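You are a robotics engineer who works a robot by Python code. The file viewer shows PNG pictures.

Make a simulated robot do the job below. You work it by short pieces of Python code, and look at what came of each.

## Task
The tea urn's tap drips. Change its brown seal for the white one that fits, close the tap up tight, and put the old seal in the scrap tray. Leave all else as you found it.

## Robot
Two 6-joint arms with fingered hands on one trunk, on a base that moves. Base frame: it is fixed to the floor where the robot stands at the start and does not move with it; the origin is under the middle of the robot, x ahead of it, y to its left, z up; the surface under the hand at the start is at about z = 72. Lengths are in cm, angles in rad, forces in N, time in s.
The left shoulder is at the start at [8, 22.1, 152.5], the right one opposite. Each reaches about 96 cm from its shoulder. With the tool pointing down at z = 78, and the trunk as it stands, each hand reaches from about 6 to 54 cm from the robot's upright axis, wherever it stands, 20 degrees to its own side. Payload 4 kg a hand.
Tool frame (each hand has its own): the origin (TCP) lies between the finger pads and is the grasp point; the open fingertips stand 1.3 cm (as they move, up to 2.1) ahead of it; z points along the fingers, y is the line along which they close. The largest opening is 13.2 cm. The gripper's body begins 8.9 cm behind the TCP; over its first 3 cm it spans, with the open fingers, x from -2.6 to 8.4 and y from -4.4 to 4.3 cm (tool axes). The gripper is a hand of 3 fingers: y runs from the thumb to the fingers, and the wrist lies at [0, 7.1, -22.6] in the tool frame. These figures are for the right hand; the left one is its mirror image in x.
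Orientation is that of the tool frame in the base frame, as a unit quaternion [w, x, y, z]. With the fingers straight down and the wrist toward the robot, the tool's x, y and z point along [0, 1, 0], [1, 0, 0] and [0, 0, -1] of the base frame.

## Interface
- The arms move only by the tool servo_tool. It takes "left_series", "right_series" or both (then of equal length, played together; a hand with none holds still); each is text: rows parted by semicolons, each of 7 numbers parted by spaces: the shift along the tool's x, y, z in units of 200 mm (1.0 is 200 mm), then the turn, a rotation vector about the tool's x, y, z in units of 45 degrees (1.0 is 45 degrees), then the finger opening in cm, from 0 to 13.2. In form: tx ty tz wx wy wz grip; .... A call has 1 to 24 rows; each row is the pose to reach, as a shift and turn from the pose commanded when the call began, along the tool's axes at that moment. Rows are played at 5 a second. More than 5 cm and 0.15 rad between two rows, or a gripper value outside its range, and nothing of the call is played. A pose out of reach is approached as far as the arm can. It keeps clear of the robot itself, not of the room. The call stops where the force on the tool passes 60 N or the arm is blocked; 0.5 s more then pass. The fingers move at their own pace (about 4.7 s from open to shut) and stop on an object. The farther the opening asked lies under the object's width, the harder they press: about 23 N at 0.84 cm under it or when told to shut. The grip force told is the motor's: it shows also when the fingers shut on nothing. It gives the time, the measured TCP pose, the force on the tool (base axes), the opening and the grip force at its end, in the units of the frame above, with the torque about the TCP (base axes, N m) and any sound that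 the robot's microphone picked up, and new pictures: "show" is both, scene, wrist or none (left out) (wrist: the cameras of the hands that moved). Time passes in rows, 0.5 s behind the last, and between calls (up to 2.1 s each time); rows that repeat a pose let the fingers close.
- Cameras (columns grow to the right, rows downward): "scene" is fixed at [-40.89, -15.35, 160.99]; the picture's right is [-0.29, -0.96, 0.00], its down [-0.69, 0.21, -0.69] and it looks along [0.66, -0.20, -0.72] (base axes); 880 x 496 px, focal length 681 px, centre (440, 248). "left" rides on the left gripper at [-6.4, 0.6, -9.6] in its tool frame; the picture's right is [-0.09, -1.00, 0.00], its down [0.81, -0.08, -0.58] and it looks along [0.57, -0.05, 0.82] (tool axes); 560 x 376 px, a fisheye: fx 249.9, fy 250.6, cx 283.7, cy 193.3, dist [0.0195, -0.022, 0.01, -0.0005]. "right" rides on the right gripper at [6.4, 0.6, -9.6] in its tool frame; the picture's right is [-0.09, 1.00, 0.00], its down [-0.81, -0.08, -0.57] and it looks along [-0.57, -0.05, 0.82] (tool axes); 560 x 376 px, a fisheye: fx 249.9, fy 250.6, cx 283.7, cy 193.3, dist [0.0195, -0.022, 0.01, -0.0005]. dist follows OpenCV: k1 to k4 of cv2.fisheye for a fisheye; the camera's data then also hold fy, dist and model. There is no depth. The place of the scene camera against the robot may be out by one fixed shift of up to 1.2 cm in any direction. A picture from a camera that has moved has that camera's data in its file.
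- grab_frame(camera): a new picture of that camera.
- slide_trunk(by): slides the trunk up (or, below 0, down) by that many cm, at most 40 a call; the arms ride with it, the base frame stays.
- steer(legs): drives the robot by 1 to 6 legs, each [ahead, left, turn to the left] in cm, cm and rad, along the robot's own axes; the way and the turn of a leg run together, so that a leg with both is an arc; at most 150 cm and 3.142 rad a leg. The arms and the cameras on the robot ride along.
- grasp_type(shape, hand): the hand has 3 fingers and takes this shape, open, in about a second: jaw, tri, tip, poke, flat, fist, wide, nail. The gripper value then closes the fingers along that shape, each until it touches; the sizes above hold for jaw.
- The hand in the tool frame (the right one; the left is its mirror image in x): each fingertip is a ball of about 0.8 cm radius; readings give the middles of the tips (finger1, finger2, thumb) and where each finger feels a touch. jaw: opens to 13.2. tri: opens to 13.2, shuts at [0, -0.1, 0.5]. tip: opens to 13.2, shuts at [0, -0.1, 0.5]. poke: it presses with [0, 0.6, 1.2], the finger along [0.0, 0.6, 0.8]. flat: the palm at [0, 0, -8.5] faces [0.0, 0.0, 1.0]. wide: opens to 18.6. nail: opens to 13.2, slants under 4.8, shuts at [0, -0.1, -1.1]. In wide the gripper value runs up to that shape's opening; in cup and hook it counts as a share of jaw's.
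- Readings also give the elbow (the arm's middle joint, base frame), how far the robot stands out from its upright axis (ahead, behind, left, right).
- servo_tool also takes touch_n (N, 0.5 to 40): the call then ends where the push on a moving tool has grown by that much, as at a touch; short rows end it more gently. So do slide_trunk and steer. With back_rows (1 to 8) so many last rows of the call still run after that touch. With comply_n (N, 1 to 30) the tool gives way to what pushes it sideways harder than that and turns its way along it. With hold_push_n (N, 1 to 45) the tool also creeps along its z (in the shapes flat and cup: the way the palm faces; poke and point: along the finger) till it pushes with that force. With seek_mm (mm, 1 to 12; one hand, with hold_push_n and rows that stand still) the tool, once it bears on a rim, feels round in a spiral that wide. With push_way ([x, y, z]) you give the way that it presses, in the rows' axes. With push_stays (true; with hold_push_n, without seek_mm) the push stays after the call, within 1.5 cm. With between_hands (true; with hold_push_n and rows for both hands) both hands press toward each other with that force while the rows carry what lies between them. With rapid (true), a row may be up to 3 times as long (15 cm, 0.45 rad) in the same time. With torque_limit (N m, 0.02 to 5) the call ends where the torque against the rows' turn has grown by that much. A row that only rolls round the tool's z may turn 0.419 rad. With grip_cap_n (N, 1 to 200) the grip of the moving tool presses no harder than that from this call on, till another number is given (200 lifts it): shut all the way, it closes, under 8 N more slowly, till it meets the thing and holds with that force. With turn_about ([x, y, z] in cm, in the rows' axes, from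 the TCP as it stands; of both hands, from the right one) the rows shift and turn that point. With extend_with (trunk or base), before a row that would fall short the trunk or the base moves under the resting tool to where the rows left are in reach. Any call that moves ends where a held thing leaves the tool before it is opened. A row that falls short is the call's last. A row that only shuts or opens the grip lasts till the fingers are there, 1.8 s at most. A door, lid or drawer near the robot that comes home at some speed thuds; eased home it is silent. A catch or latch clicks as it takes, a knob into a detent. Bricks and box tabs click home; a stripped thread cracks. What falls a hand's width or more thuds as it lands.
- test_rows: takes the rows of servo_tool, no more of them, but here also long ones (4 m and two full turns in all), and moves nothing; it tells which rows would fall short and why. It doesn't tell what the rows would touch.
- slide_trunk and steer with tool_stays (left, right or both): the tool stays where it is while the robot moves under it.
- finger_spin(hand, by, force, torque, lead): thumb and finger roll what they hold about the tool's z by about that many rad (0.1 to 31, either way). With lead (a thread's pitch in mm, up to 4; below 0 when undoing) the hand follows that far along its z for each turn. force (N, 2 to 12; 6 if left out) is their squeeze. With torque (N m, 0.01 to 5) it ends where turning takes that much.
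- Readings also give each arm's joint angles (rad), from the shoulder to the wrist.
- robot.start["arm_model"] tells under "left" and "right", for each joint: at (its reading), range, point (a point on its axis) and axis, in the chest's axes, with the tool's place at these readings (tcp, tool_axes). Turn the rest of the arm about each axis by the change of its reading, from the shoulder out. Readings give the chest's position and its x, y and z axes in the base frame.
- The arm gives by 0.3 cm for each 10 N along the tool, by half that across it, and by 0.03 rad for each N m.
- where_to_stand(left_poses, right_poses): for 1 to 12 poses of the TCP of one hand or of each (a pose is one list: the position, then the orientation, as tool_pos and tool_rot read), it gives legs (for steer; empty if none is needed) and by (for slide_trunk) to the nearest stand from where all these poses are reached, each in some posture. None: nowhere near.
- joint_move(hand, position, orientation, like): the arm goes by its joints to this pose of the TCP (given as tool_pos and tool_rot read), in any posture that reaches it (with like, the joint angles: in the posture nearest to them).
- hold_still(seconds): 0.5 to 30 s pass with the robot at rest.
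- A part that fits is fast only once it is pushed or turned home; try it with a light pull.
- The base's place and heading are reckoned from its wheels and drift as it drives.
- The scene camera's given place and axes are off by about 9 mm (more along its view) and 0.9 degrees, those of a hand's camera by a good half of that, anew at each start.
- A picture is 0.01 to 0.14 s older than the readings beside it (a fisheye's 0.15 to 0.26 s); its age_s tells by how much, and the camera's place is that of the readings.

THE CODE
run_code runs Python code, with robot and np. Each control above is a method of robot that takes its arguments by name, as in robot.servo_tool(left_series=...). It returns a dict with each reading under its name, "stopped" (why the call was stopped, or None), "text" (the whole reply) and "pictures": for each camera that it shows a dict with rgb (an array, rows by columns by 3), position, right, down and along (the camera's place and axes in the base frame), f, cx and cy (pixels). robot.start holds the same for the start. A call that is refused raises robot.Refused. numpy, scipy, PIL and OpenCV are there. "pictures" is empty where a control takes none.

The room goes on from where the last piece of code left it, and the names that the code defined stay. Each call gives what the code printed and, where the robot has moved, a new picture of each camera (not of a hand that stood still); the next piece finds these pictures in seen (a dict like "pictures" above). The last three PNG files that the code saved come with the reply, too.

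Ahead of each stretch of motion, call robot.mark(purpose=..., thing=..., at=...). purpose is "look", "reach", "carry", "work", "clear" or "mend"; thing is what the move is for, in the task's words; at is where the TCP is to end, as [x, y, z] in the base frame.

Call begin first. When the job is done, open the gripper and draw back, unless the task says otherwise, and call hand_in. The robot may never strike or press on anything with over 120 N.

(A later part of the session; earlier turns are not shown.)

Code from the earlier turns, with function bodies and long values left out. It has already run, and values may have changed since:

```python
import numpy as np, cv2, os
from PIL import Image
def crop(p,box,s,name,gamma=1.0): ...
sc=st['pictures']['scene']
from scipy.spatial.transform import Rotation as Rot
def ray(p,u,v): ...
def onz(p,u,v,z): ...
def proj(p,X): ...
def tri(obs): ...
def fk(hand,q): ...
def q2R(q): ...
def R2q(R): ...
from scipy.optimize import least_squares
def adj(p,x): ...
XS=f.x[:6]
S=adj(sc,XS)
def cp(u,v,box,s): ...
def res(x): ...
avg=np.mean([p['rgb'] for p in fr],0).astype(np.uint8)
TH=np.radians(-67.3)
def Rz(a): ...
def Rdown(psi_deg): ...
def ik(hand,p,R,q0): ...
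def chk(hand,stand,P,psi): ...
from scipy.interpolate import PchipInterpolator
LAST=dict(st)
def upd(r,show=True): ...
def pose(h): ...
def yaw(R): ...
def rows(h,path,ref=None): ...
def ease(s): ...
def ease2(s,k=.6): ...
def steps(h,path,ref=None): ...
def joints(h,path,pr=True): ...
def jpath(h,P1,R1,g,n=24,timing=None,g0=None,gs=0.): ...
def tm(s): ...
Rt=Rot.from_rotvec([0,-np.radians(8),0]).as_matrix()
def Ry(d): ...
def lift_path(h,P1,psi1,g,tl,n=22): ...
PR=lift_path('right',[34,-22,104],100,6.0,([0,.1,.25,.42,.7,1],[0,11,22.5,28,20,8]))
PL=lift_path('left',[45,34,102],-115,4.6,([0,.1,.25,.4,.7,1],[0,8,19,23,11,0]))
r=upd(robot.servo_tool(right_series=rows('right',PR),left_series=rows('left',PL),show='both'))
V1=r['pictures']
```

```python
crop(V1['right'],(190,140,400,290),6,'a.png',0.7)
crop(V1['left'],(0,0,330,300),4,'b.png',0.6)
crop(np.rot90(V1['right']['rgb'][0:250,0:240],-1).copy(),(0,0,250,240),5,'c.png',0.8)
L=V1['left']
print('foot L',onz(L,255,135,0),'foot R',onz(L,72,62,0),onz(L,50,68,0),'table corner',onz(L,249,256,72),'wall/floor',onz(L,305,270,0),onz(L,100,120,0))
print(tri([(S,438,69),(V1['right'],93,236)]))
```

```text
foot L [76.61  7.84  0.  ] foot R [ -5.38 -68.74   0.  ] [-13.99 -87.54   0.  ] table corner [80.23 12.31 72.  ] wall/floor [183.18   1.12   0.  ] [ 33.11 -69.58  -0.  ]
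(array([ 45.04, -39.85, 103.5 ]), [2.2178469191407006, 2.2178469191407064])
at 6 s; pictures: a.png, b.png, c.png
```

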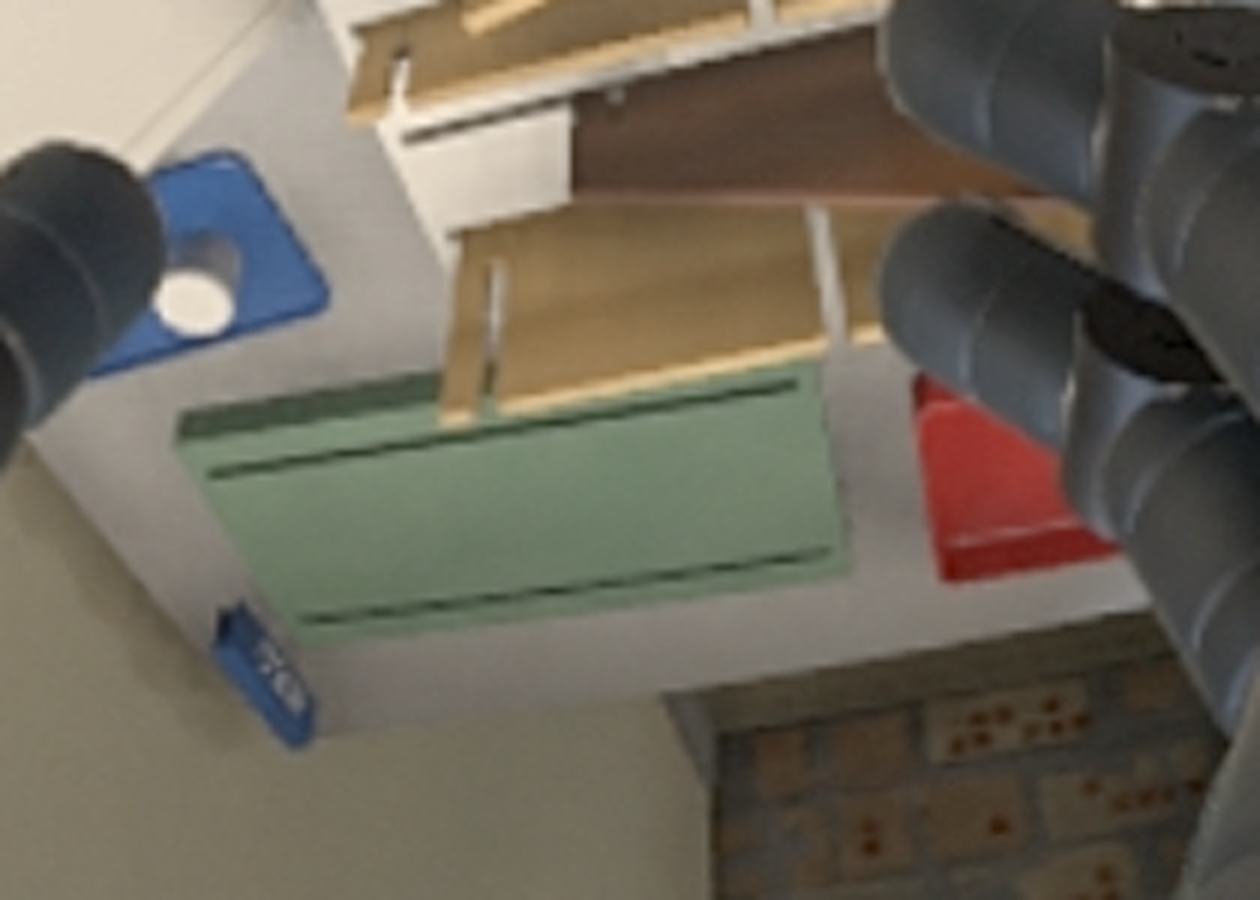

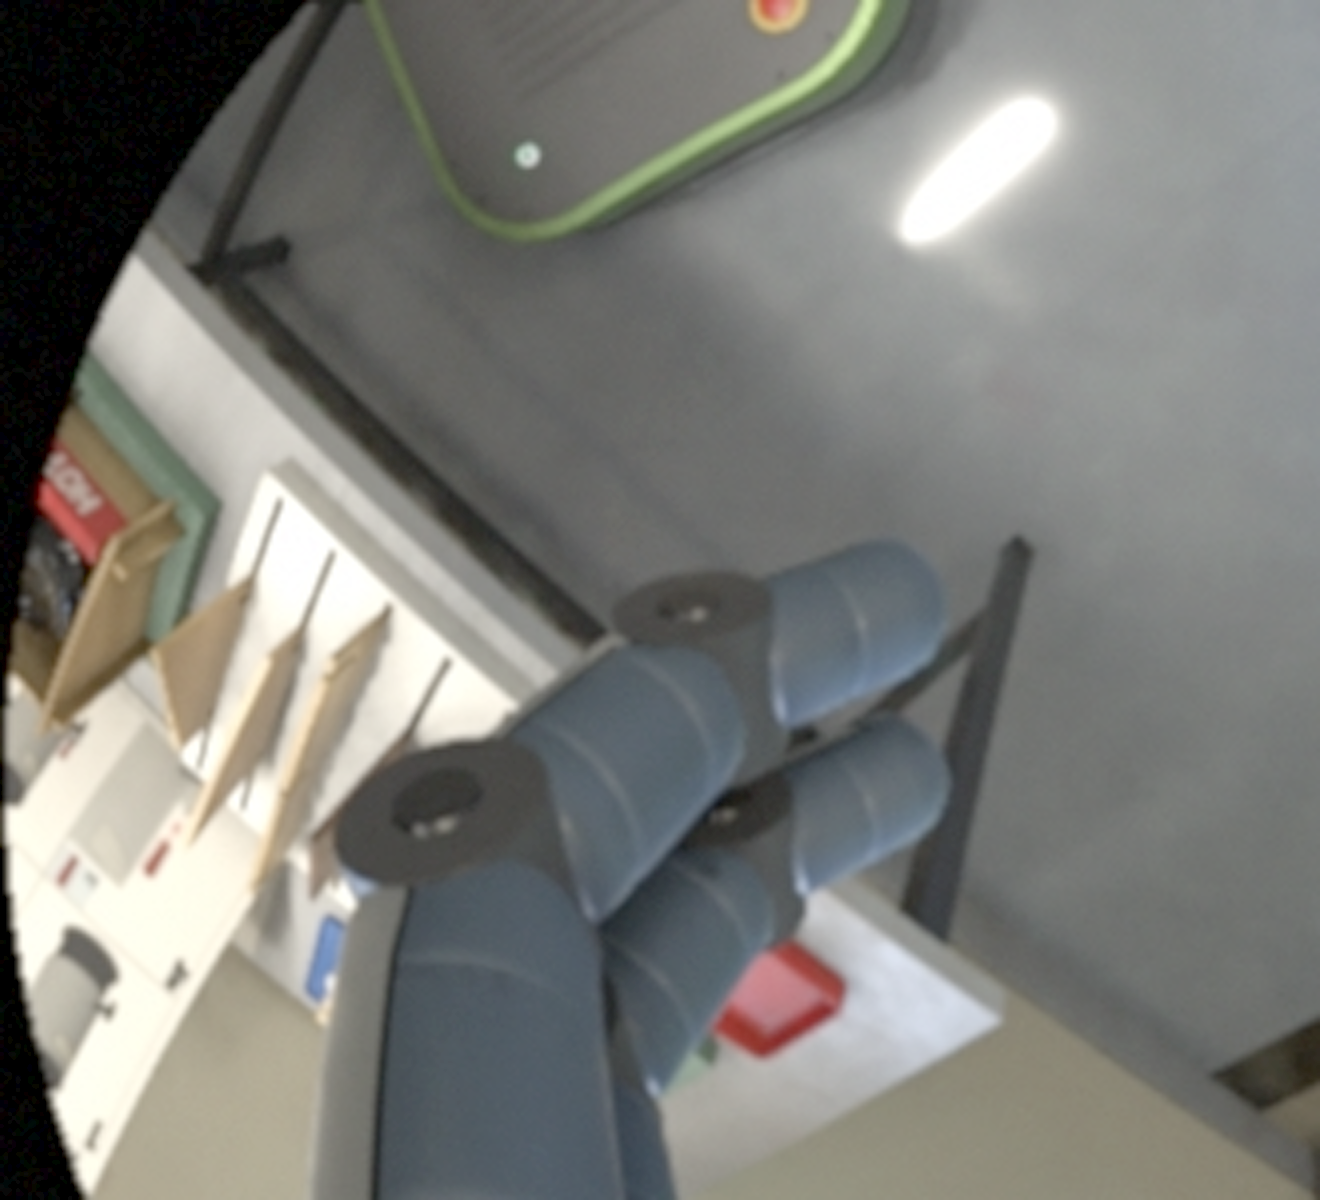

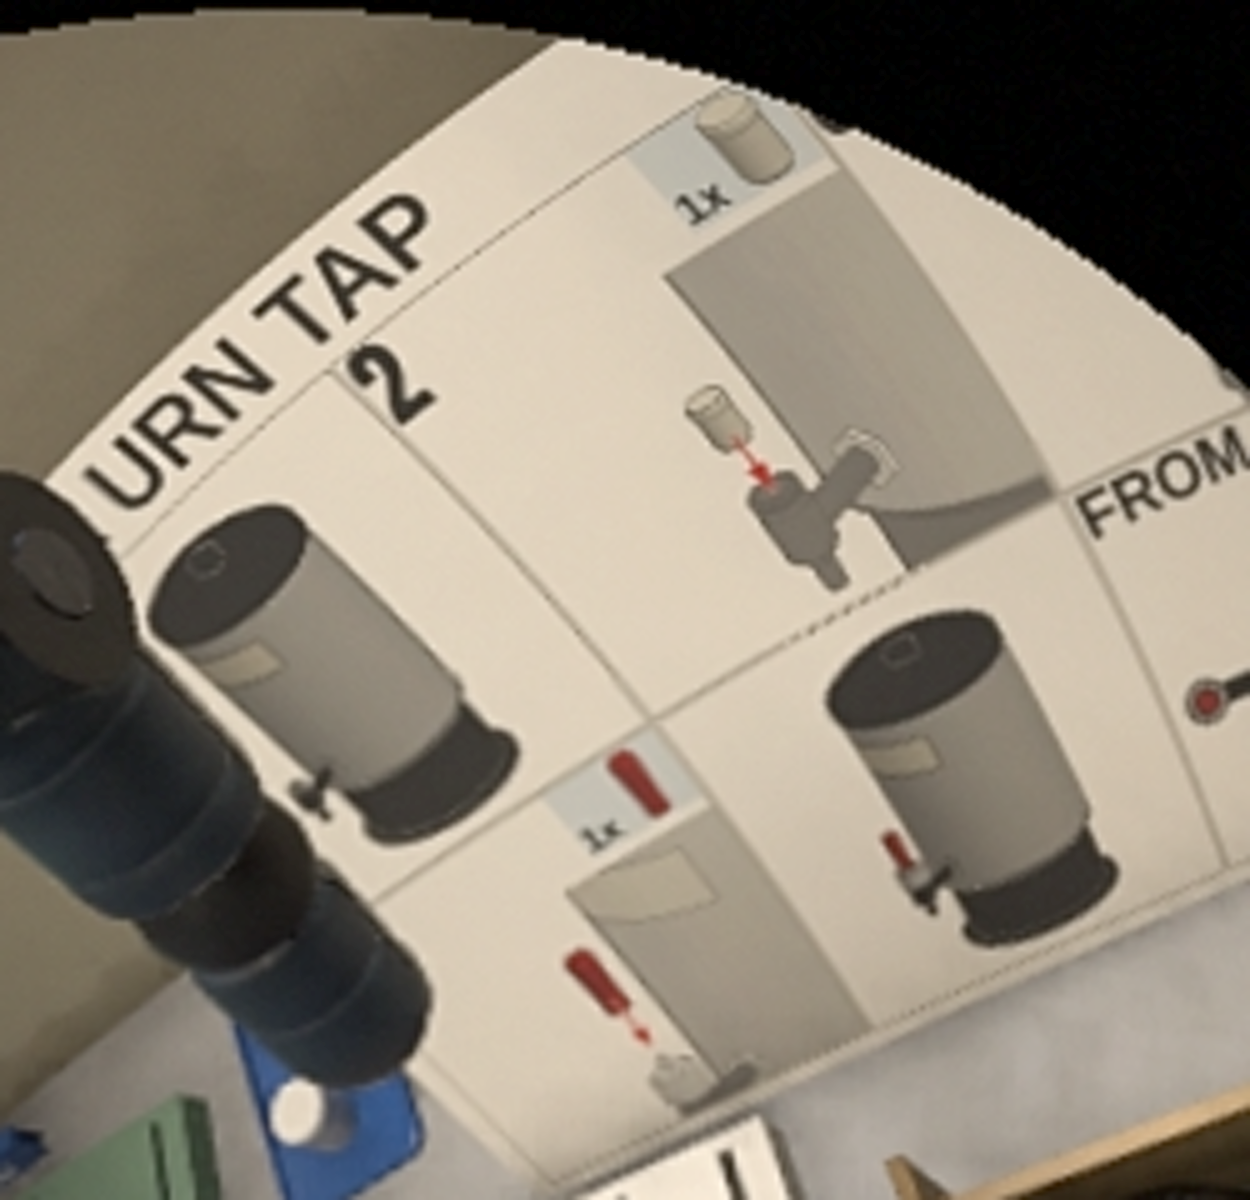

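```python
RT=Rz(TH)
def W(P): return RT@np.array(P,float)      # table frame (ahead,left,z) -> base frame
def Tb(P): return RT.T@np.array(P,float)
def Rw(psi): return RT@Rdown(psi)
robot.mark(purpose='reach',thing="the tea urn's tap",at=list(W([28,-19,104])))
r=upd(robot.steer(legs=[[-3.55,6.2,float(TH)]]))
V2={k:robot.grab_frame(camera=k)['pictures'][k] for k in('scene','right','left')}
print(V2['scene']['position'],Tb(pose('right')[0]),Tb(pose('left')[0]))
```

```text
clock: 8.9
left_tool_pos: [49.24, -20.76, 101.92]
left_tool_rot: [-0.003, -0.698, 0.717, -0.001]
left_wrist_force: [-0.9, 0.2, -0.4]
left_moment: [0.03, 0.0, 0.01]
left_gripper_width: 4.53
left_grip_force: 0.1
left_shape: jaw
left_fingertips: [[-1.2, 2.98, 0.62], [1.24, 2.97, 0.64], [-0.01, -3.2, 0.39]]
left_joint angles: [0.162, -0.075, 0.0, 2.046, -0.559, -1.534, -2.271]
left_elbow: [24.55, 7.49, 114.77]
right_tool_pos: [-6.32, -32.92, 103.99]
right_tool_rot: [0.055, 0.473, 0.878, -0.044]
right_wrist_force: [0.0, -0.3, -0.2]
right_moment: [0.04, -0.01, 0.01]
right_gripper_width: 5.98
right_grip_force: 0.1
right_shape: jaw
right_fingertips: [[1.2, 3.78, 0.62], [-1.22, 3.81, 0.53], [-0.05, -3.88, 0.46]]
right_joint angles: [-0.321, -0.384, 0.0, 2.356, -0.773, -1.857, -1.649]
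right_elbow: [-23.45, -1.01, 116.23]
trunk travel left (down, up): [-77.8, 6.2]
robot x, y, heading: [0.15, 6.81, -1.17]
stands out: [48.8, 29.0, 40.8, 32.0]
chest position: [0.64, 6.75, 152.59]
chest axes: [[0.3943, -0.919, -0.0014], [0.919, 0.3943, -0.0003], [0.0008, -0.0011, 1.0]]
[-40.89 -15.34 160.99] [ 27.93 -18.53 103.99] [ 38.15  37.41 101.92]
at 9 s; pictures: scene, right, left
```

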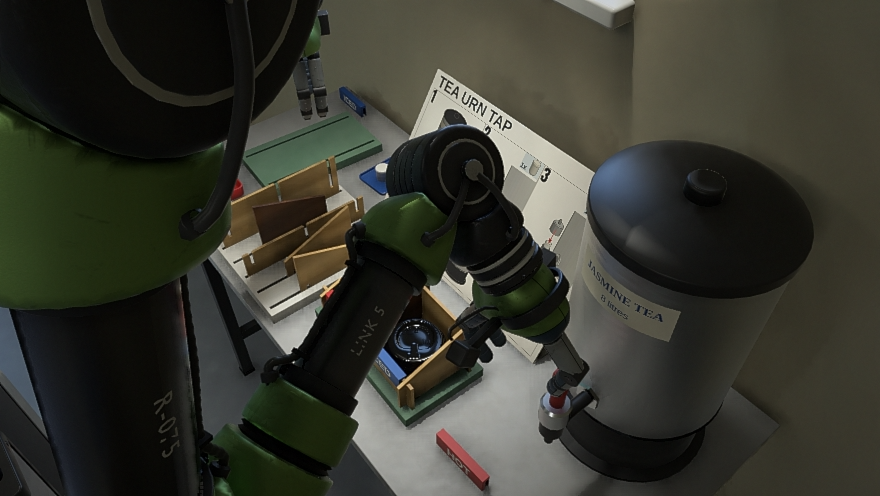

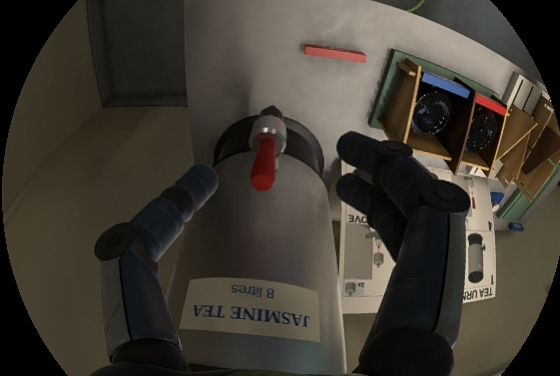

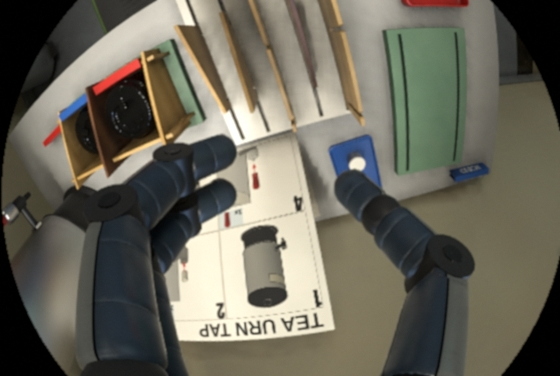

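```python
def grab(cam,n=4):
    fr=[robot.grab_frame(camera=cam)['pictures'][cam] for i in range(n)]
    p=dict(fr[-1]);p['rgb']=np.mean([q['rgb'] for q in fr],0).round().astype(np.uint8);return p
V2={k:grab(k) for k in('scene','right','left')};P2=dict(LAST)
crop(V2['right'],(170,90,400,220),6,'a.png',0.55)
crop(V2['scene'],(430,290,620,460),7,'b.png',0.5)
crop(V2['left'],(170,110,400,240),6,'c.png',0.7)
```

```text
at 9 s; pictures: a.png, b.png, c.png
```

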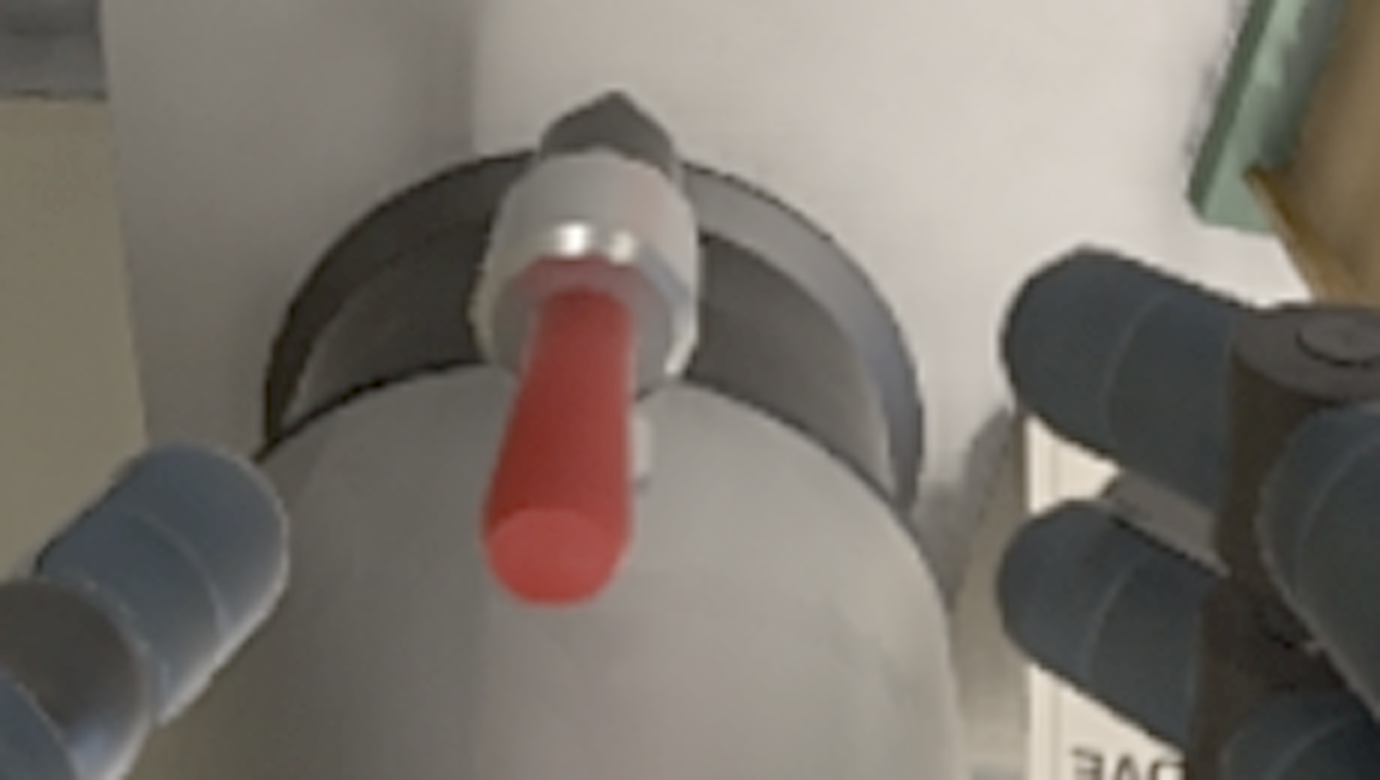

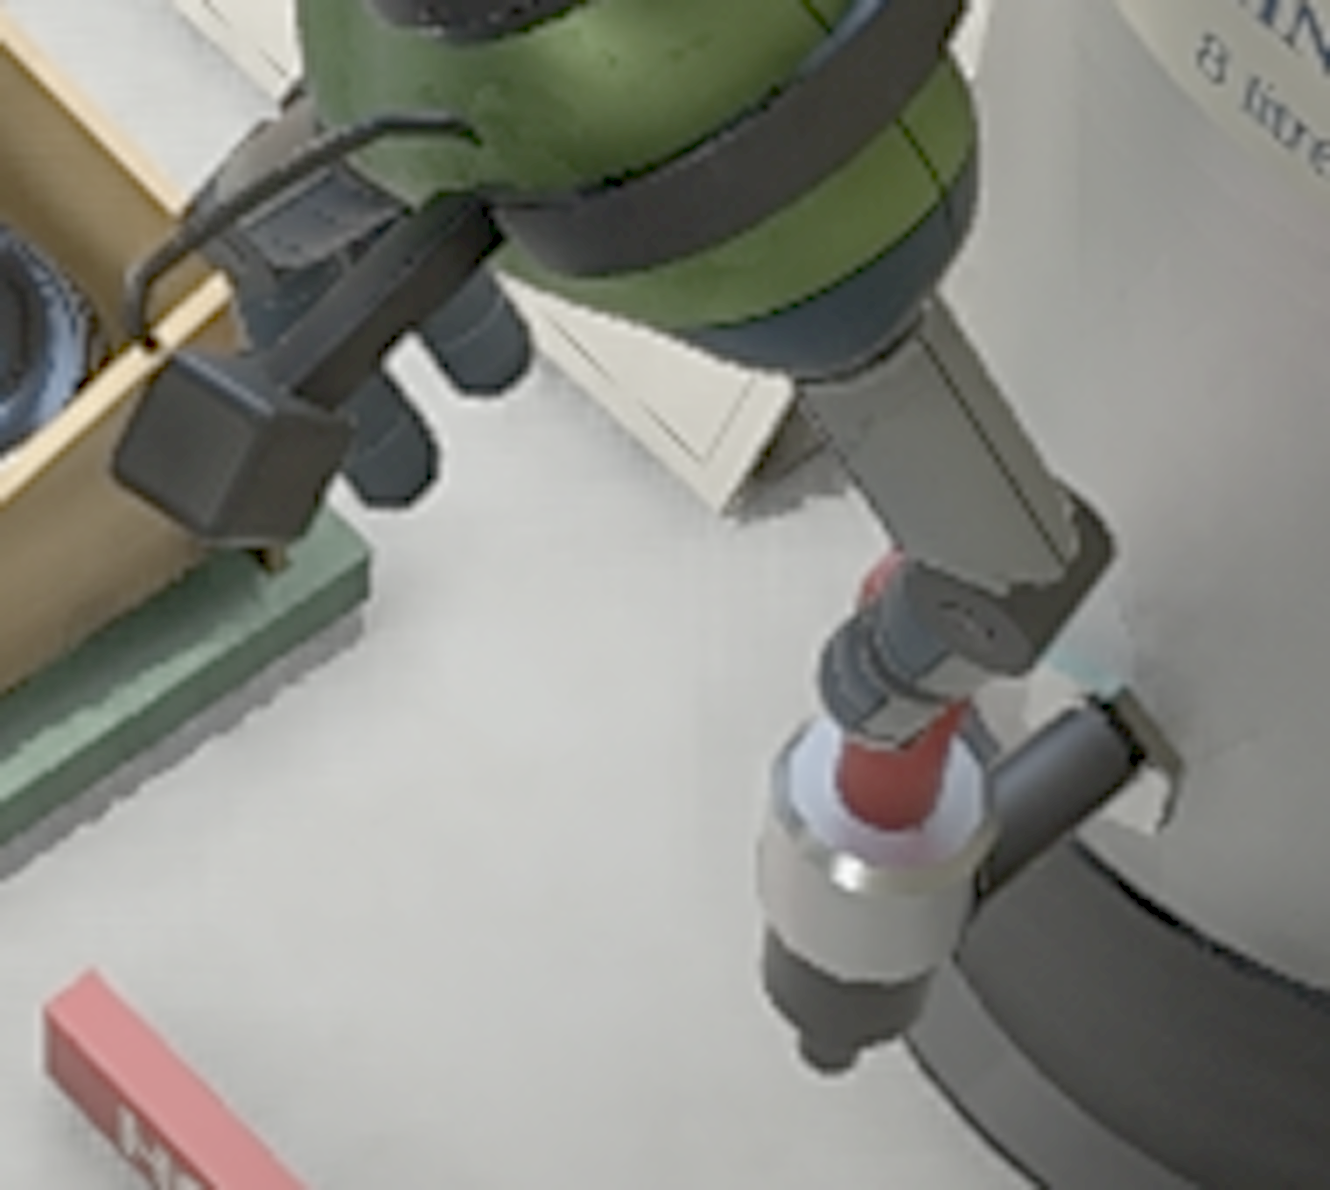

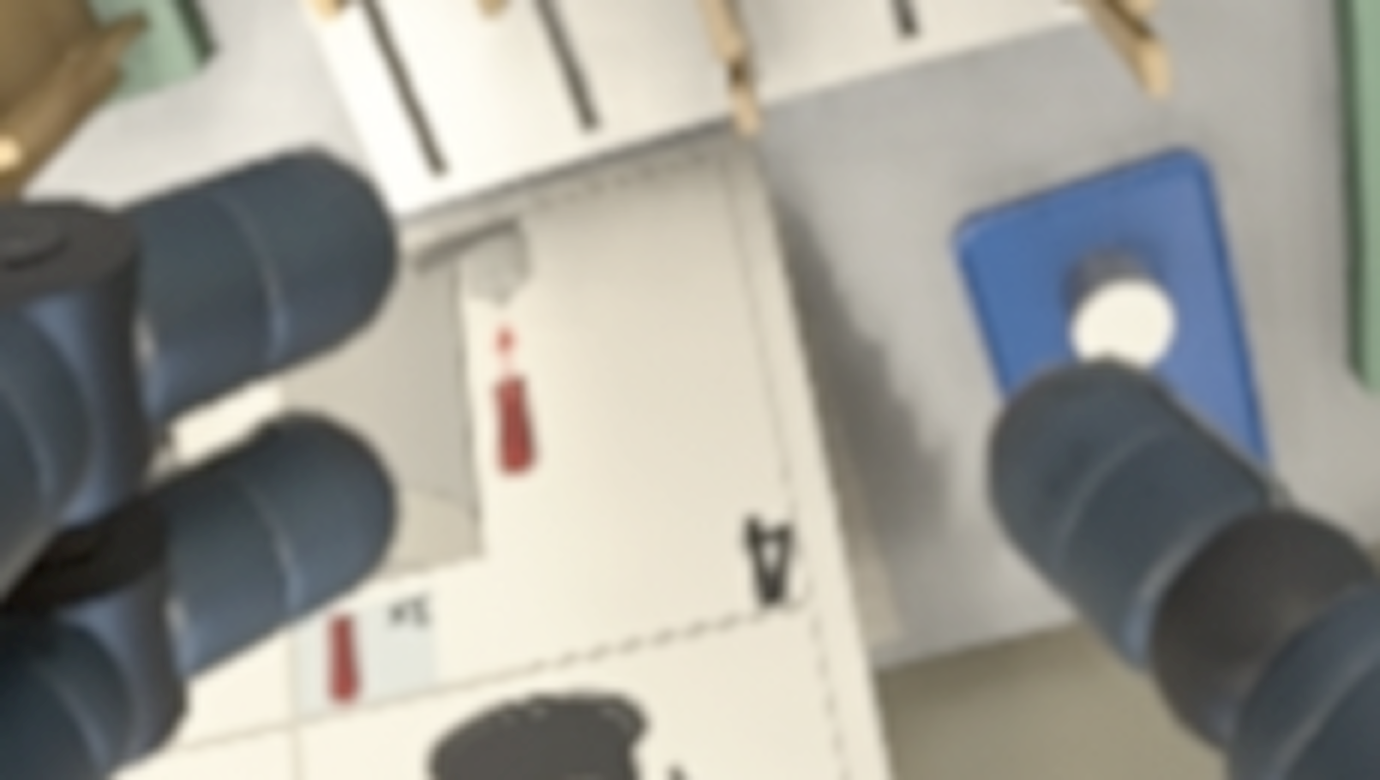

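```python
def tipsW(P,h):
    R=q2R(P[h+'_tool_rot']);return np.array(P[h+'_tool_pos'])+np.array(P[h+'_fingertips'])@R.T
def adjc(p,x):   # correction in the camera's own axes
    M=np.array([p['right'],p['down'],p['along']]).T
    return adj(p,np.r_[M@x[:3],M@x[3:6]])
def dist_ray(p,uv,X):
    o,d=ray(p,*uv);v=X-o;return np.linalg.norm(v-(v@d)*d)
bR=(170,90);bS=(430,290);bL=(170,110)
eR=[[cp(*a,bR,6) for a in l] for l in([(1002,340),(1025,280),(1085,247),(1022,400)],[(1000,580),(1022,528),(1080,500),(1022,635)],[(290,540),(262,470),(190,443),(272,590)])]
eL=[[cp(*a,bL,6) for a in l] for l in([(397,255),(372,183),(305,148),(362,328)],[(397,505),(372,442),(305,413),(365,572)],[(990,462),(1022,388),(1100,357),(1015,535)])]
eS=[[cp(*a,bS,7) for a in l] for l in([(438,452),(422,492),(388,506),(352,488)],[(531,342),(516,378),(482,394),(445,376)],[(819,680),(832,645),(838,720)])]
common={'hot1':[('scene',cp(68,989,bS,7)),('right',(366.5,56.5))],
 'green2':[('scene',cp(371,552,bS,7)),('right',cp(1203,226,bR,6))],
 'cardR':[('scene',cp(721,512,bS,7)),('right',(340.0,157.5))],
 'four':[('scene',(190+865/4-.5,90+295/4-.5)),('left',cp(770,558,bL,6))],
 'slot2':[('scene',(190+758/4-.5,90+549/4-.5)),('left',cp(592,126,bL,6))],
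 'slot1':[('scene',(190+815/4-.5,90+601/4-.5)),('left',cp(438,172,bL,6))],
 'seal1':[('scene',cp(452,462,(350,135),14)),('left',cp(1123,324,bL,6))],
 'cardtop':[('scene',(438,68.5)),('left',(334,330.5))],
 'htop':[('scene',cp(420,215,(525,355),11)),('right',cp(552,556,bR,6))],
 'btop':[('scene',cp(348,520,(525,355),11)),('right',cp(587,333,bR,6))]}
names=list(common)
def cams(x): return dict(scene=adj(sc,x[:6]),right=adjc(V2['right'],x[6:12]),left=adjc(V2['left'],x[12:18]))
def res(x):
    c=cams(x);r=list((x[:3]-XS[:3])/.9)+list((x[3:6]-XS[3:])/.01)
    for k in(6,12): r+=list(x[k:k+3]/.3)+list(x[k+3:k+6]/.006)
    rb=x[18];r.append((rb-.8)/.03)
    for cam,E,h,s in(('right',eR,'right',.04),('left',eL,'left',.04),('scene',eS,'right',.1)):
        for T,l in zip(tipsW(P2,h),E):
            r+=[(dist_ray(c[cam],uv,T)-rb)/s for uv in l]
    X=x[19:].reshape(-1,3)
    for n,Xi in zip(names,X):
        for cam,uv in common[n]: r+=list((proj(c[cam],Xi)-uv)/(.5 if 'top' in n else 1))
    r+=list((X[-1,:2]-X[-2,:2])/.04)
    return np.array(r)
x0=np.r_[XS,np.zeros(12),.8];c=cams(x0)
X0=[tri([(c[cam],*uv) for cam,uv in common[n]])[0] for n in names]
f=least_squares(res,np.r_[x0,np.ravel(X0)],loss='soft_l1');x=f.x
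print(x[:3],x[3:6]*57.3,x[6:9],x[9:12]*57.3,x[12:15],x[15:18]*57.3,x[18]);print(f.fun)
for n,a,b in zip(names,X0,x[19:].reshape(-1,3)): print(n,a,b,Tb(b))
XS2,XR,XL=x[:6],x[6:12],x[12:18];c=cams(x)
print(proj(c['scene'],tipsW(P2,'left')),proj(c['left'],x[-6:-3]),proj(c['left'],x[-3:]))
def circ(c,r,z,n=48): return np.array([[c[0]+r*np.cos(a),c[1]+r*np.sin(a),z] for a in np.linspace(0,2*np.pi,n)])
def over(p,box,s,curves,name,gamma=.6):
    im=cv2.resize(p['rgb'][box[1]:box[3],box[0]:box[2]],None,fx=s,fy=s,interpolation=cv2.INTER_CUBIC);im=(255*(im/255.)**gamma).astype(np.uint8)
    for C_ in curves:
        for u in (proj(p,np.atleast_2d(C_)).reshape(-1,2)-box[:2]+.5)*s: cv2.circle(im,(int(u[0]),int(u[1])),2,(0,255,0),-1)
    Image.fromarray(im).save(name)
TAP=x[-3:].copy();HT=x[-4]
cv_=[circ(TAP,1.5,TAP[2]),circ(TAP,1.85,TAP[2]-.5),circ(TAP,1.85,TAP[2]-3),circ(TAP,.85,HT)]
over(c['right'],(230,95,310,200),9,cv_,'a.png');s_=dict(c['scene']);s_['rgb']=avg;over(s_,(525,355,610,450),10,cv_,'b.png')
crop(V2['scene'],(280,60,350,130),10,'c.png',.6)
```

```text
[-0.54  0.9  -0.43] [ 0.29 -0.65  0.42] [ 0.58  0.33 -0.5 ] [-0.03 -0.28 -1.12] [-0.08 -0.22  0.48] [ 0.05 -0.04 -0.09] 0.7711446258190268
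[-1.38  0.23 -0.48 -0.51 -0.93  0.21  1.92  1.11 -1.67 -0.09 -0.82 -3.27 -0.27 -0.74  1.61  0.13 -0.11 -0.25 -0.96  0.38 -0.88 -1.49  1.27  0.23
  0.62  0.61 -1.73 -0.1  -0.12  1.04  0.07  0.29 -0.63 -1.12  0.92 -0.75  0.31  1.15 -2.14 -1.03 -0.77  1.4   0.57  0.22 -0.6  -1.12 -1.55 -0.42
 -0.16  0.28 -0.09  0.28 -0.52  0.63 -0.57 -0.17 -0.63  0.21 -0.22  0.19 -0.08  0.32  0.13 -0.96 -0.37 -1.24 -0.05  0.06  0.02  0.06  0.33 -0.22
 -0.04 -0.34 -0.1   0.07  0.02  0.11  0.1  -0.11 -0.03 -0.12 -0.    0.04  0.02  0.03 -0.38 -0.3   0.06 -0.13  0.42  0.16 -0.14  0.04  0.3   0.31]
hot1 [  2.72 -26.79  78.84] [  2.98 -26.84  77.91] [25.91 -7.61 77.91]
green2 [  1.13 -31.51  93.82] [ 10.54 -35.64  78.06] [36.94 -4.03 78.06]
cardR [  7.94 -41.79  80.86] [ 10.14 -43.35  77.08] [43.9  -7.38 77.08]
four [ 52.19 -35.44  83.82] [ 52.12 -35.38  83.82] [52.75 34.43 83.82]
slot2 [ 47.33 -28.73  74.45] [ 47.27 -28.73  74.5 ] [44.74 32.52 74.5 ]
slot1 [ 43.25 -30.3   74.53] [ 43.23 -30.31  74.49] [44.65 28.18 74.49]
seal1 [ 62.3  -32.91  75.5 ] [ 61.96 -32.76  75.88] [54.14 44.52 75.88]
cardtop [ 56.69 -42.86  99.12] [ 56.76 -42.93  98.91] [61.51 35.8  98.91]
htop [ -5.55 -37.96  98.85] [ -5.05 -38.7   97.73] [ 33.76 -19.6   97.73]
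btop [ -5.68 -37.71  93.9 ] [ -5.04 -38.69  92.03] [ 33.75 -19.58  92.03]
[[307.81 114.96]
 [324.   112.39]
 [310.07  90.42]] [-10.56 240.46] [  5.71 221.25]
at 9 s; pictures: a.png, b.png, c.png
```

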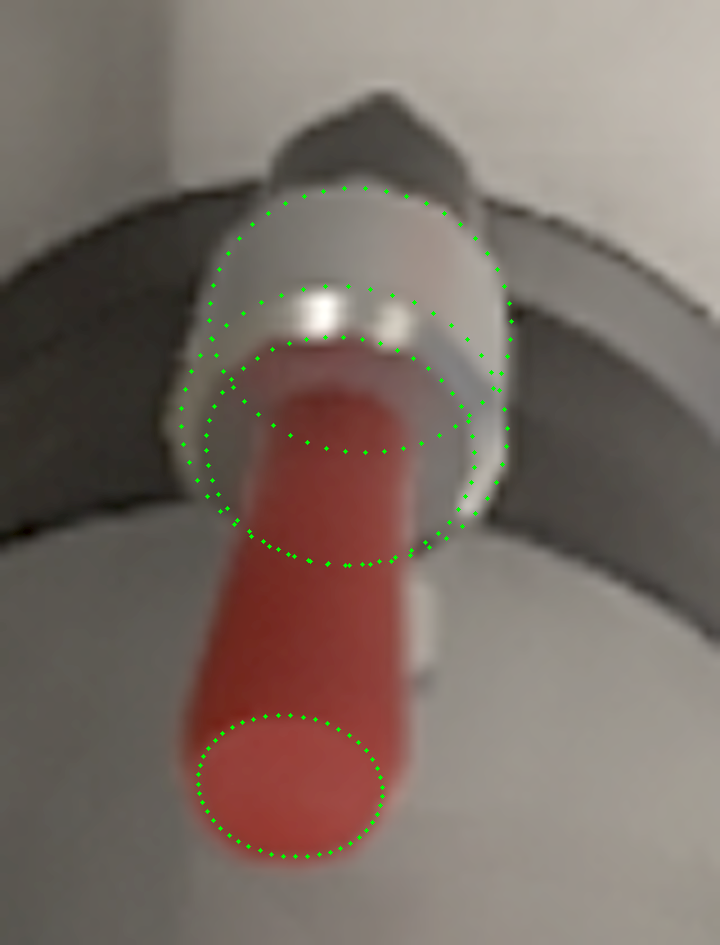

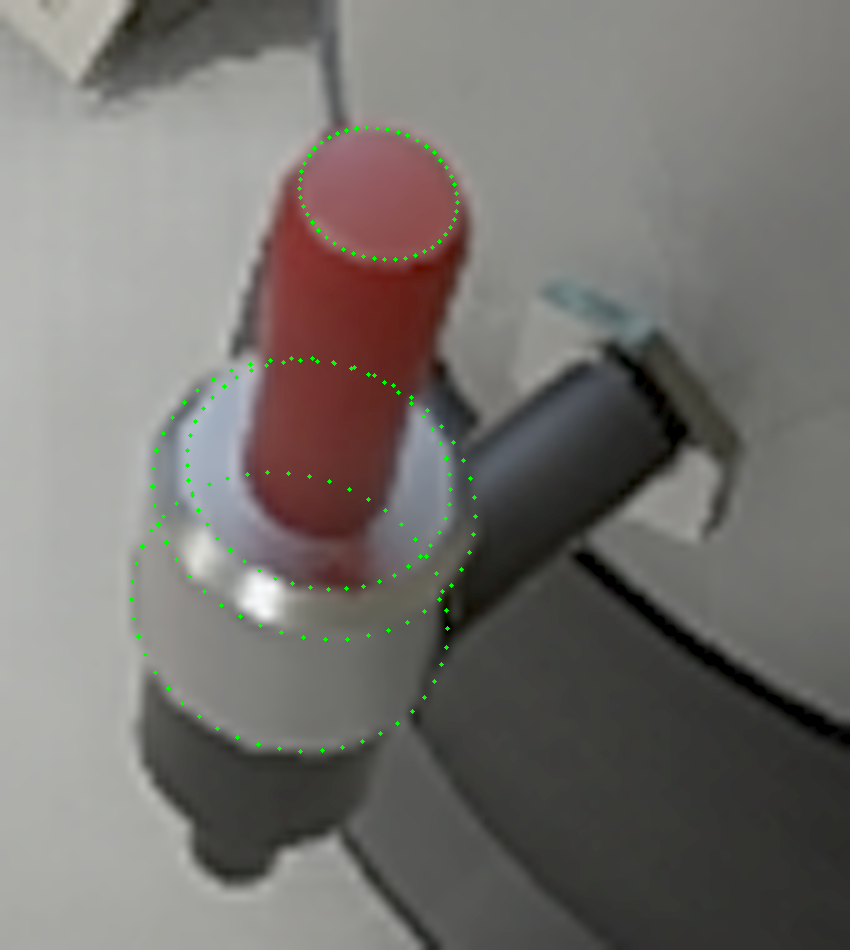

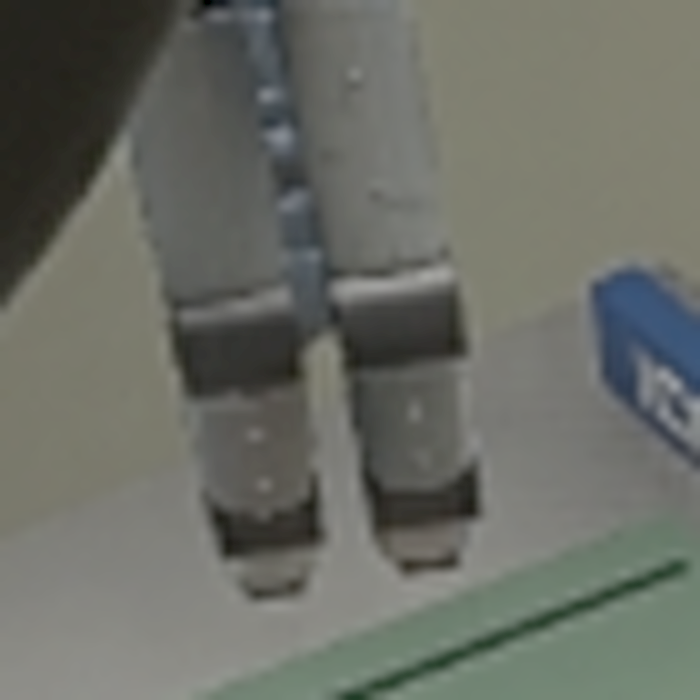

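```python
over(c['left'],(0,180,70,250),13,[circ(TAP,1.85,TAP[2]-.5,16),circ(TAP,1.85,TAP[2]-3,16)],'a.png')
crop(V2['right'],(290,30,440,180),7,'b.png',0.7)
crop(V2['left'],(20,20,230,190),6,'c.png',0.7)
```

```text
at 9 s; pictures: a.png, b.png, c.png
```

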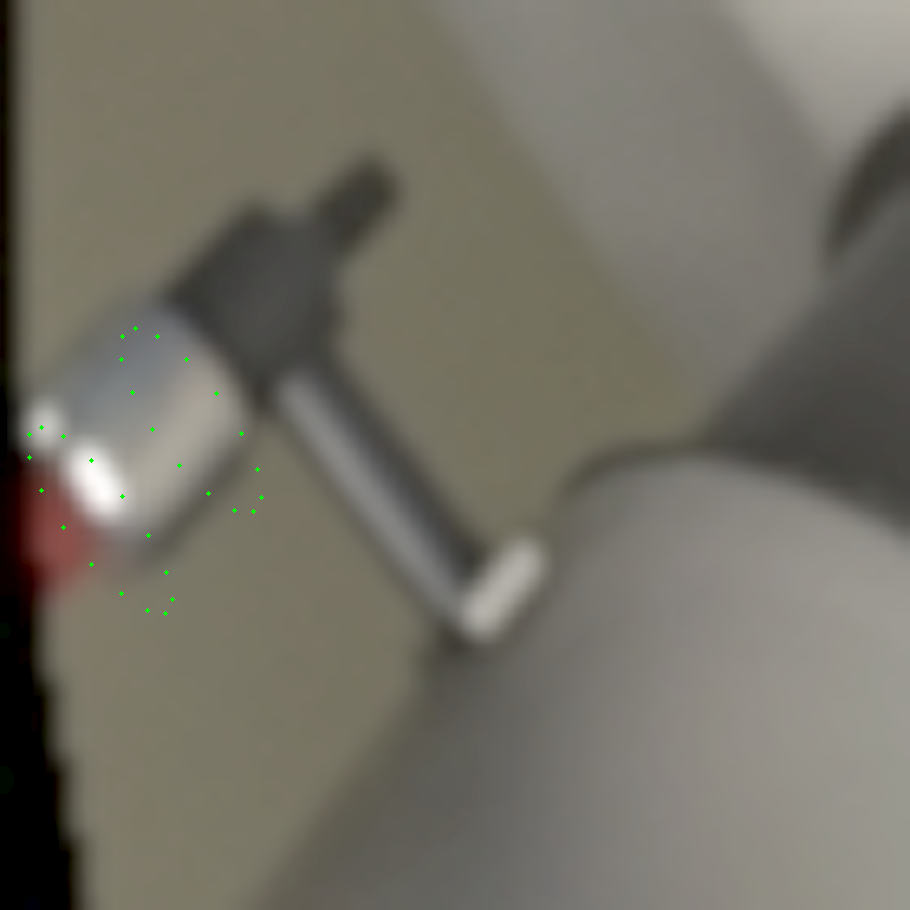

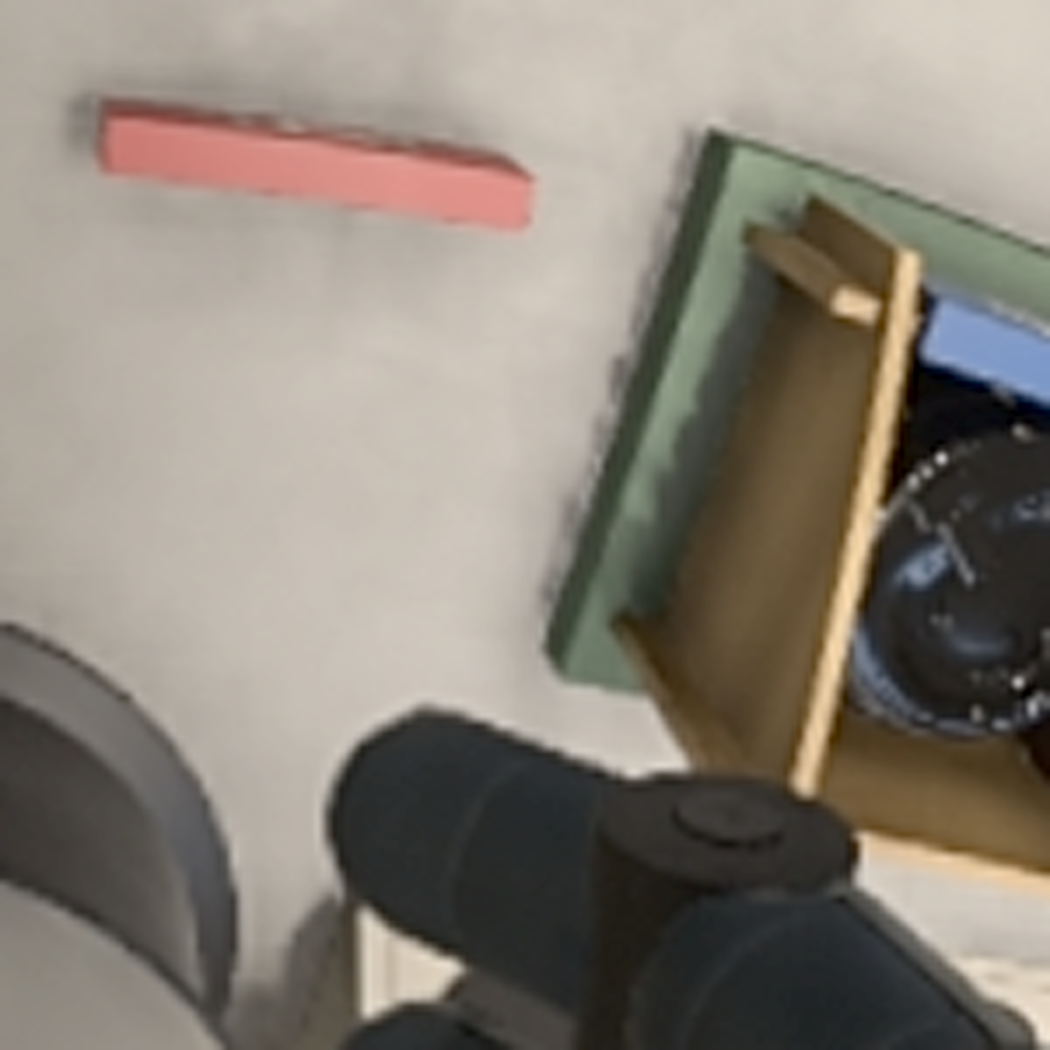

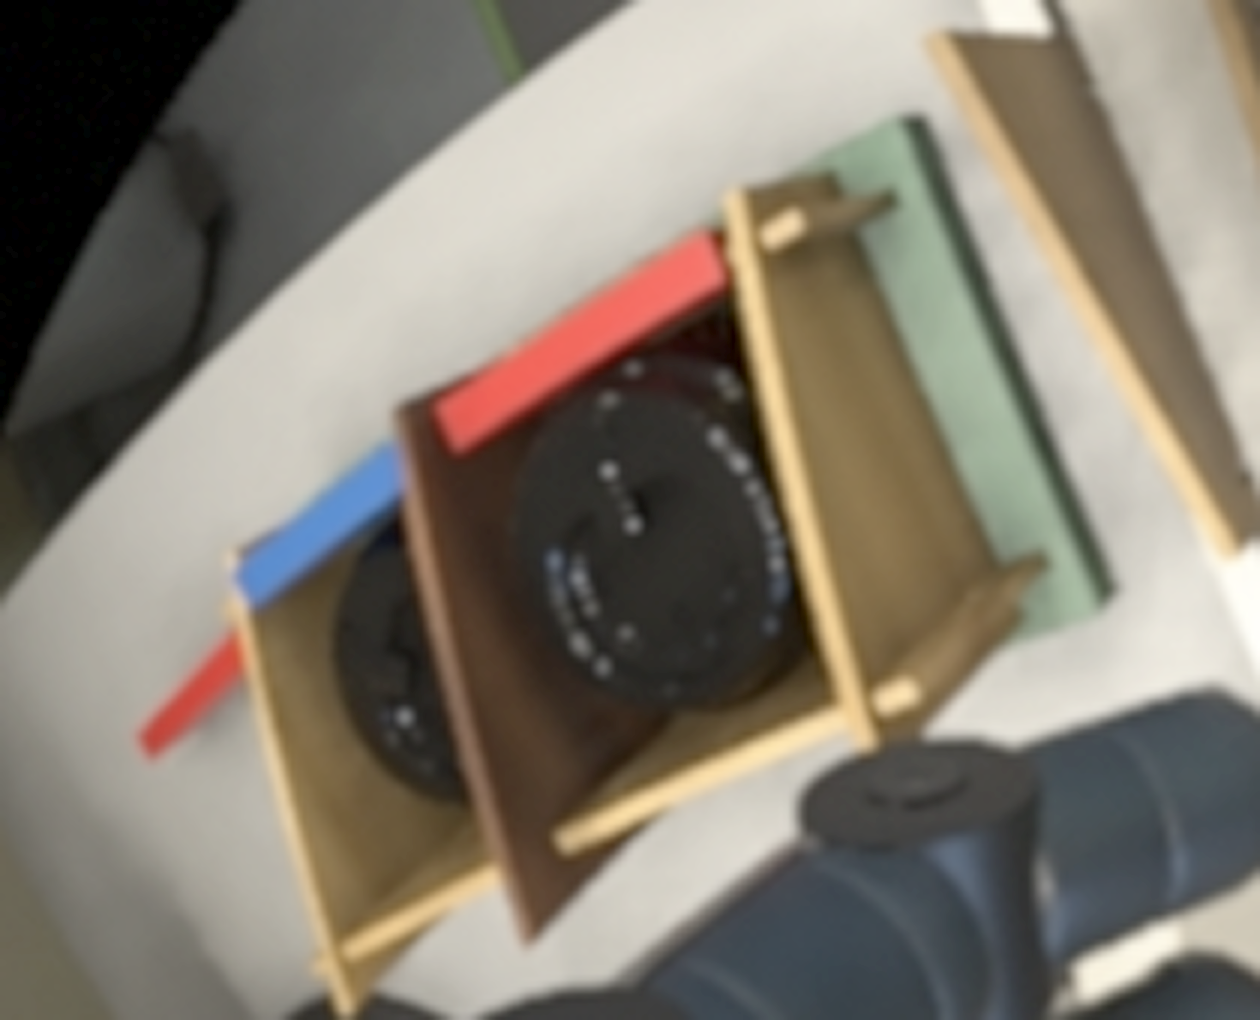

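```python
b2=(290,30);b3=(20,20);b4=(0,180)
common={'hot1':[('scene',cp(68,989,bS,7)),('right',cp(531,204,b2,7))],
 'hot2':[('scene',(486,477.3)),('right',cp(105,143,b2,7)),('left',cp(143,750,b3,6))],
 'green2':[('scene',cp(371,552,bS,7)),('right',cp(563,680,b2,7))],
 'blueend':[('scene',(402.7,377.5)),('right',cp(931,326,b2,7)),('left',cp(243,592,b3,6))],
 'four':common['four'],'slot2':common['slot2'],'slot1':common['slot1'],'seal1':common['seal1'],'cardtop':common['cardtop'],
 'p1':[('scene',(190+414/4-.5,90+668/4-.5)),('left',cp(935,37,b3,6))],
 'spout':[('scene',cp(260,928,(525,355),11)),('left',cp(380,175,b4,13))],
 'bbot':[('scene',cp(290,612,(525,355),10)),('right',cp(358,318,(230,95),9)),('left',cp(190,375,b4,13))],
 'htop':common['htop'],'btop':common['btop']}
names=list(common)
def res(x):
    c=cams(x);r=list((x[:3]-XS[:3])/.9)+list((x[3:6]-XS[3:])/.01)
    for k in(6,12): r+=list(x[k:k+3]/.3)+list(x[k+3:k+6]/.006)
    rb=x[18];r.append((rb-.8)/.03)
    for cam,E,h,s in(('right',eR,'right',.09),('left',eL,'left',.09),('scene',eS,'right',.15)):
        for T,l in zip(tipsW(P2,h),E):
            r+=[(dist_ray(c[cam],uv,T)-rb)/s for uv in l]
    r+=list(((proj(c['scene'],tipsW(P2,'left')[:2])-[[306.3,113.6],[321.6,111]])/1.2).ravel())
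    X=x[19:].reshape(-1,3)
    for n,Xi in zip(names,X):
        for cam,uv in common[n]: r+=list((proj(c[cam],Xi)-uv)/(.6 if 'top' in n else 1))
    for k in(2,3,4): r+=list((X[-1,:2]-X[-k,:2])/.05)
    return np.array(r)
x0=np.r_[XS,np.zeros(12),.8];c=cams(x0)
X0=[tri([(c[cam],*uv) for cam,uv in common[n]])[0] for n in names]
f=least_squares(res,np.r_[x0,np.ravel(X0)],loss='soft_l1');x=f.x
print(x[:3],x[3:6]*57.3,x[6:9],x[9:12]*57.3,x[12:15],x[15:18]*57.3,x[18]);print(f.fun)
for n,a,b in zip(names,X0,x[19:].reshape(-1,3)): print(n,a,b,Tb(b))
XS2,XR,XL=x[:6],x[6:12],x[12:18];c=cams(x);TAP=x[-3:].copy();HT=x[-4]
print(np.sqrt(np.diag(np.linalg.inv(f.jac.T@f.jac)))[-3:])
```

```text
[-0.2   0.95 -0.32] [ 0.38 -0.43  0.19] [ 0.53  0.26 -0.28] [-0.09 -0.23 -0.36] [-0.08 -0.23  0.66] [ 0.1  -0.02 -0.64] 0.7927203437649408
[-1.    0.28 -0.37 -0.35 -0.53 -0.2   1.77  0.88 -0.94 -0.27 -0.66 -1.06 -0.25 -0.78  2.21  0.29 -0.07 -1.86 -0.24  0.46 -0.39 -1.21  0.87  0.64
  0.62  0.07 -0.39  0.16  0.78  1.1  -0.5   0.18 -0.58 -1.22  0.59 -0.11  0.12  0.07 -0.83 -0.33  0.01  0.69 -0.16 -0.03 -0.58 -0.92 -1.17 -0.42
 -0.21  0.09 -0.18  0.21 -0.38  0.42 -0.1   0.43  0.68  0.41 -0.12 -0.04 -0.14  0.05 -0.3   0.68  0.31  0.77 -0.21  0.3   0.14 -0.12  0.05 -0.22
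 -0.35 -0.16 -0.46  0.15 -0.08 -0.06 -0.1   0.13  0.03  0.12  0.2  -0.13 -0.03 -0.21 -0.09  0.07  0.02  0.1  -0.23  0.24  0.06  0.28  0.06 -0.87
 -0.26 -0.5   0.3  -0.05 -0.02 -0.23  0.11 -0.15  0.63  0.3  -0.27  0.04 -0.21 -0.18  0.06  0.45 -0.3  -0.24  0.24 -0.08  0.24 -0.26 -0.66 -0.36
  0.46  0.32 -0.07  0.04  0.1  -0.16]
hot1 [  3.31 -27.07  77.57] [  4.45 -27.33  74.89] [26.93 -6.44 74.89]
hot2 [ -4.03 -30.92  75.33] [ -4.   -31.18  75.05] [ 27.22 -15.72  75.05]
green2 [  0.88 -31.39  94.2 ] [ 13.1  -36.82  73.75] [39.02 -2.12 73.75]
blueend [ 11.02 -23.91  80.12] [ 11.11 -24.06  79.97] [26.48  0.96 79.97]
four [ 52.19 -35.44  83.82] [ 52.18 -35.61  83.42] [52.98 34.39 83.42]
slot2 [ 47.33 -28.73  74.45] [ 47.19 -28.88  74.23] [44.85 32.39 74.23]
slot1 [ 43.25 -30.3   74.53] [ 43.15 -30.48  74.24] [44.77 28.04 74.24]
seal1 [ 62.3  -32.91  75.5 ] [ 62.07 -32.97  75.31] [54.37 44.54 75.31]
cardtop [ 56.69 -42.86  99.12] [ 57.   -43.28  98.51] [61.92 35.89 98.51]
p1 [ 36.51 -12.75  82.64] [ 36.36 -12.99  82.37] [26.01 28.53 82.37]
spout [ -4.84 -38.13  83.83] [ -5.01 -38.7   83.23] [ 33.77 -19.56  83.23]
bbot [ -5.14 -38.31  89.19] [ -5.01 -38.71  88.74] [ 33.78 -19.56  88.74]
htop [ -5.55 -37.96  98.85] [ -5.03 -38.72  97.6 ] [ 33.78 -19.59  97.6 ]
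btop [ -5.68 -37.71  93.9 ] [ -5.01 -38.71  91.89] [ 33.78 -19.56  91.89]
[0.1  0.14 0.25]
at 9 s; pictures: none, as the robot has not moved
```

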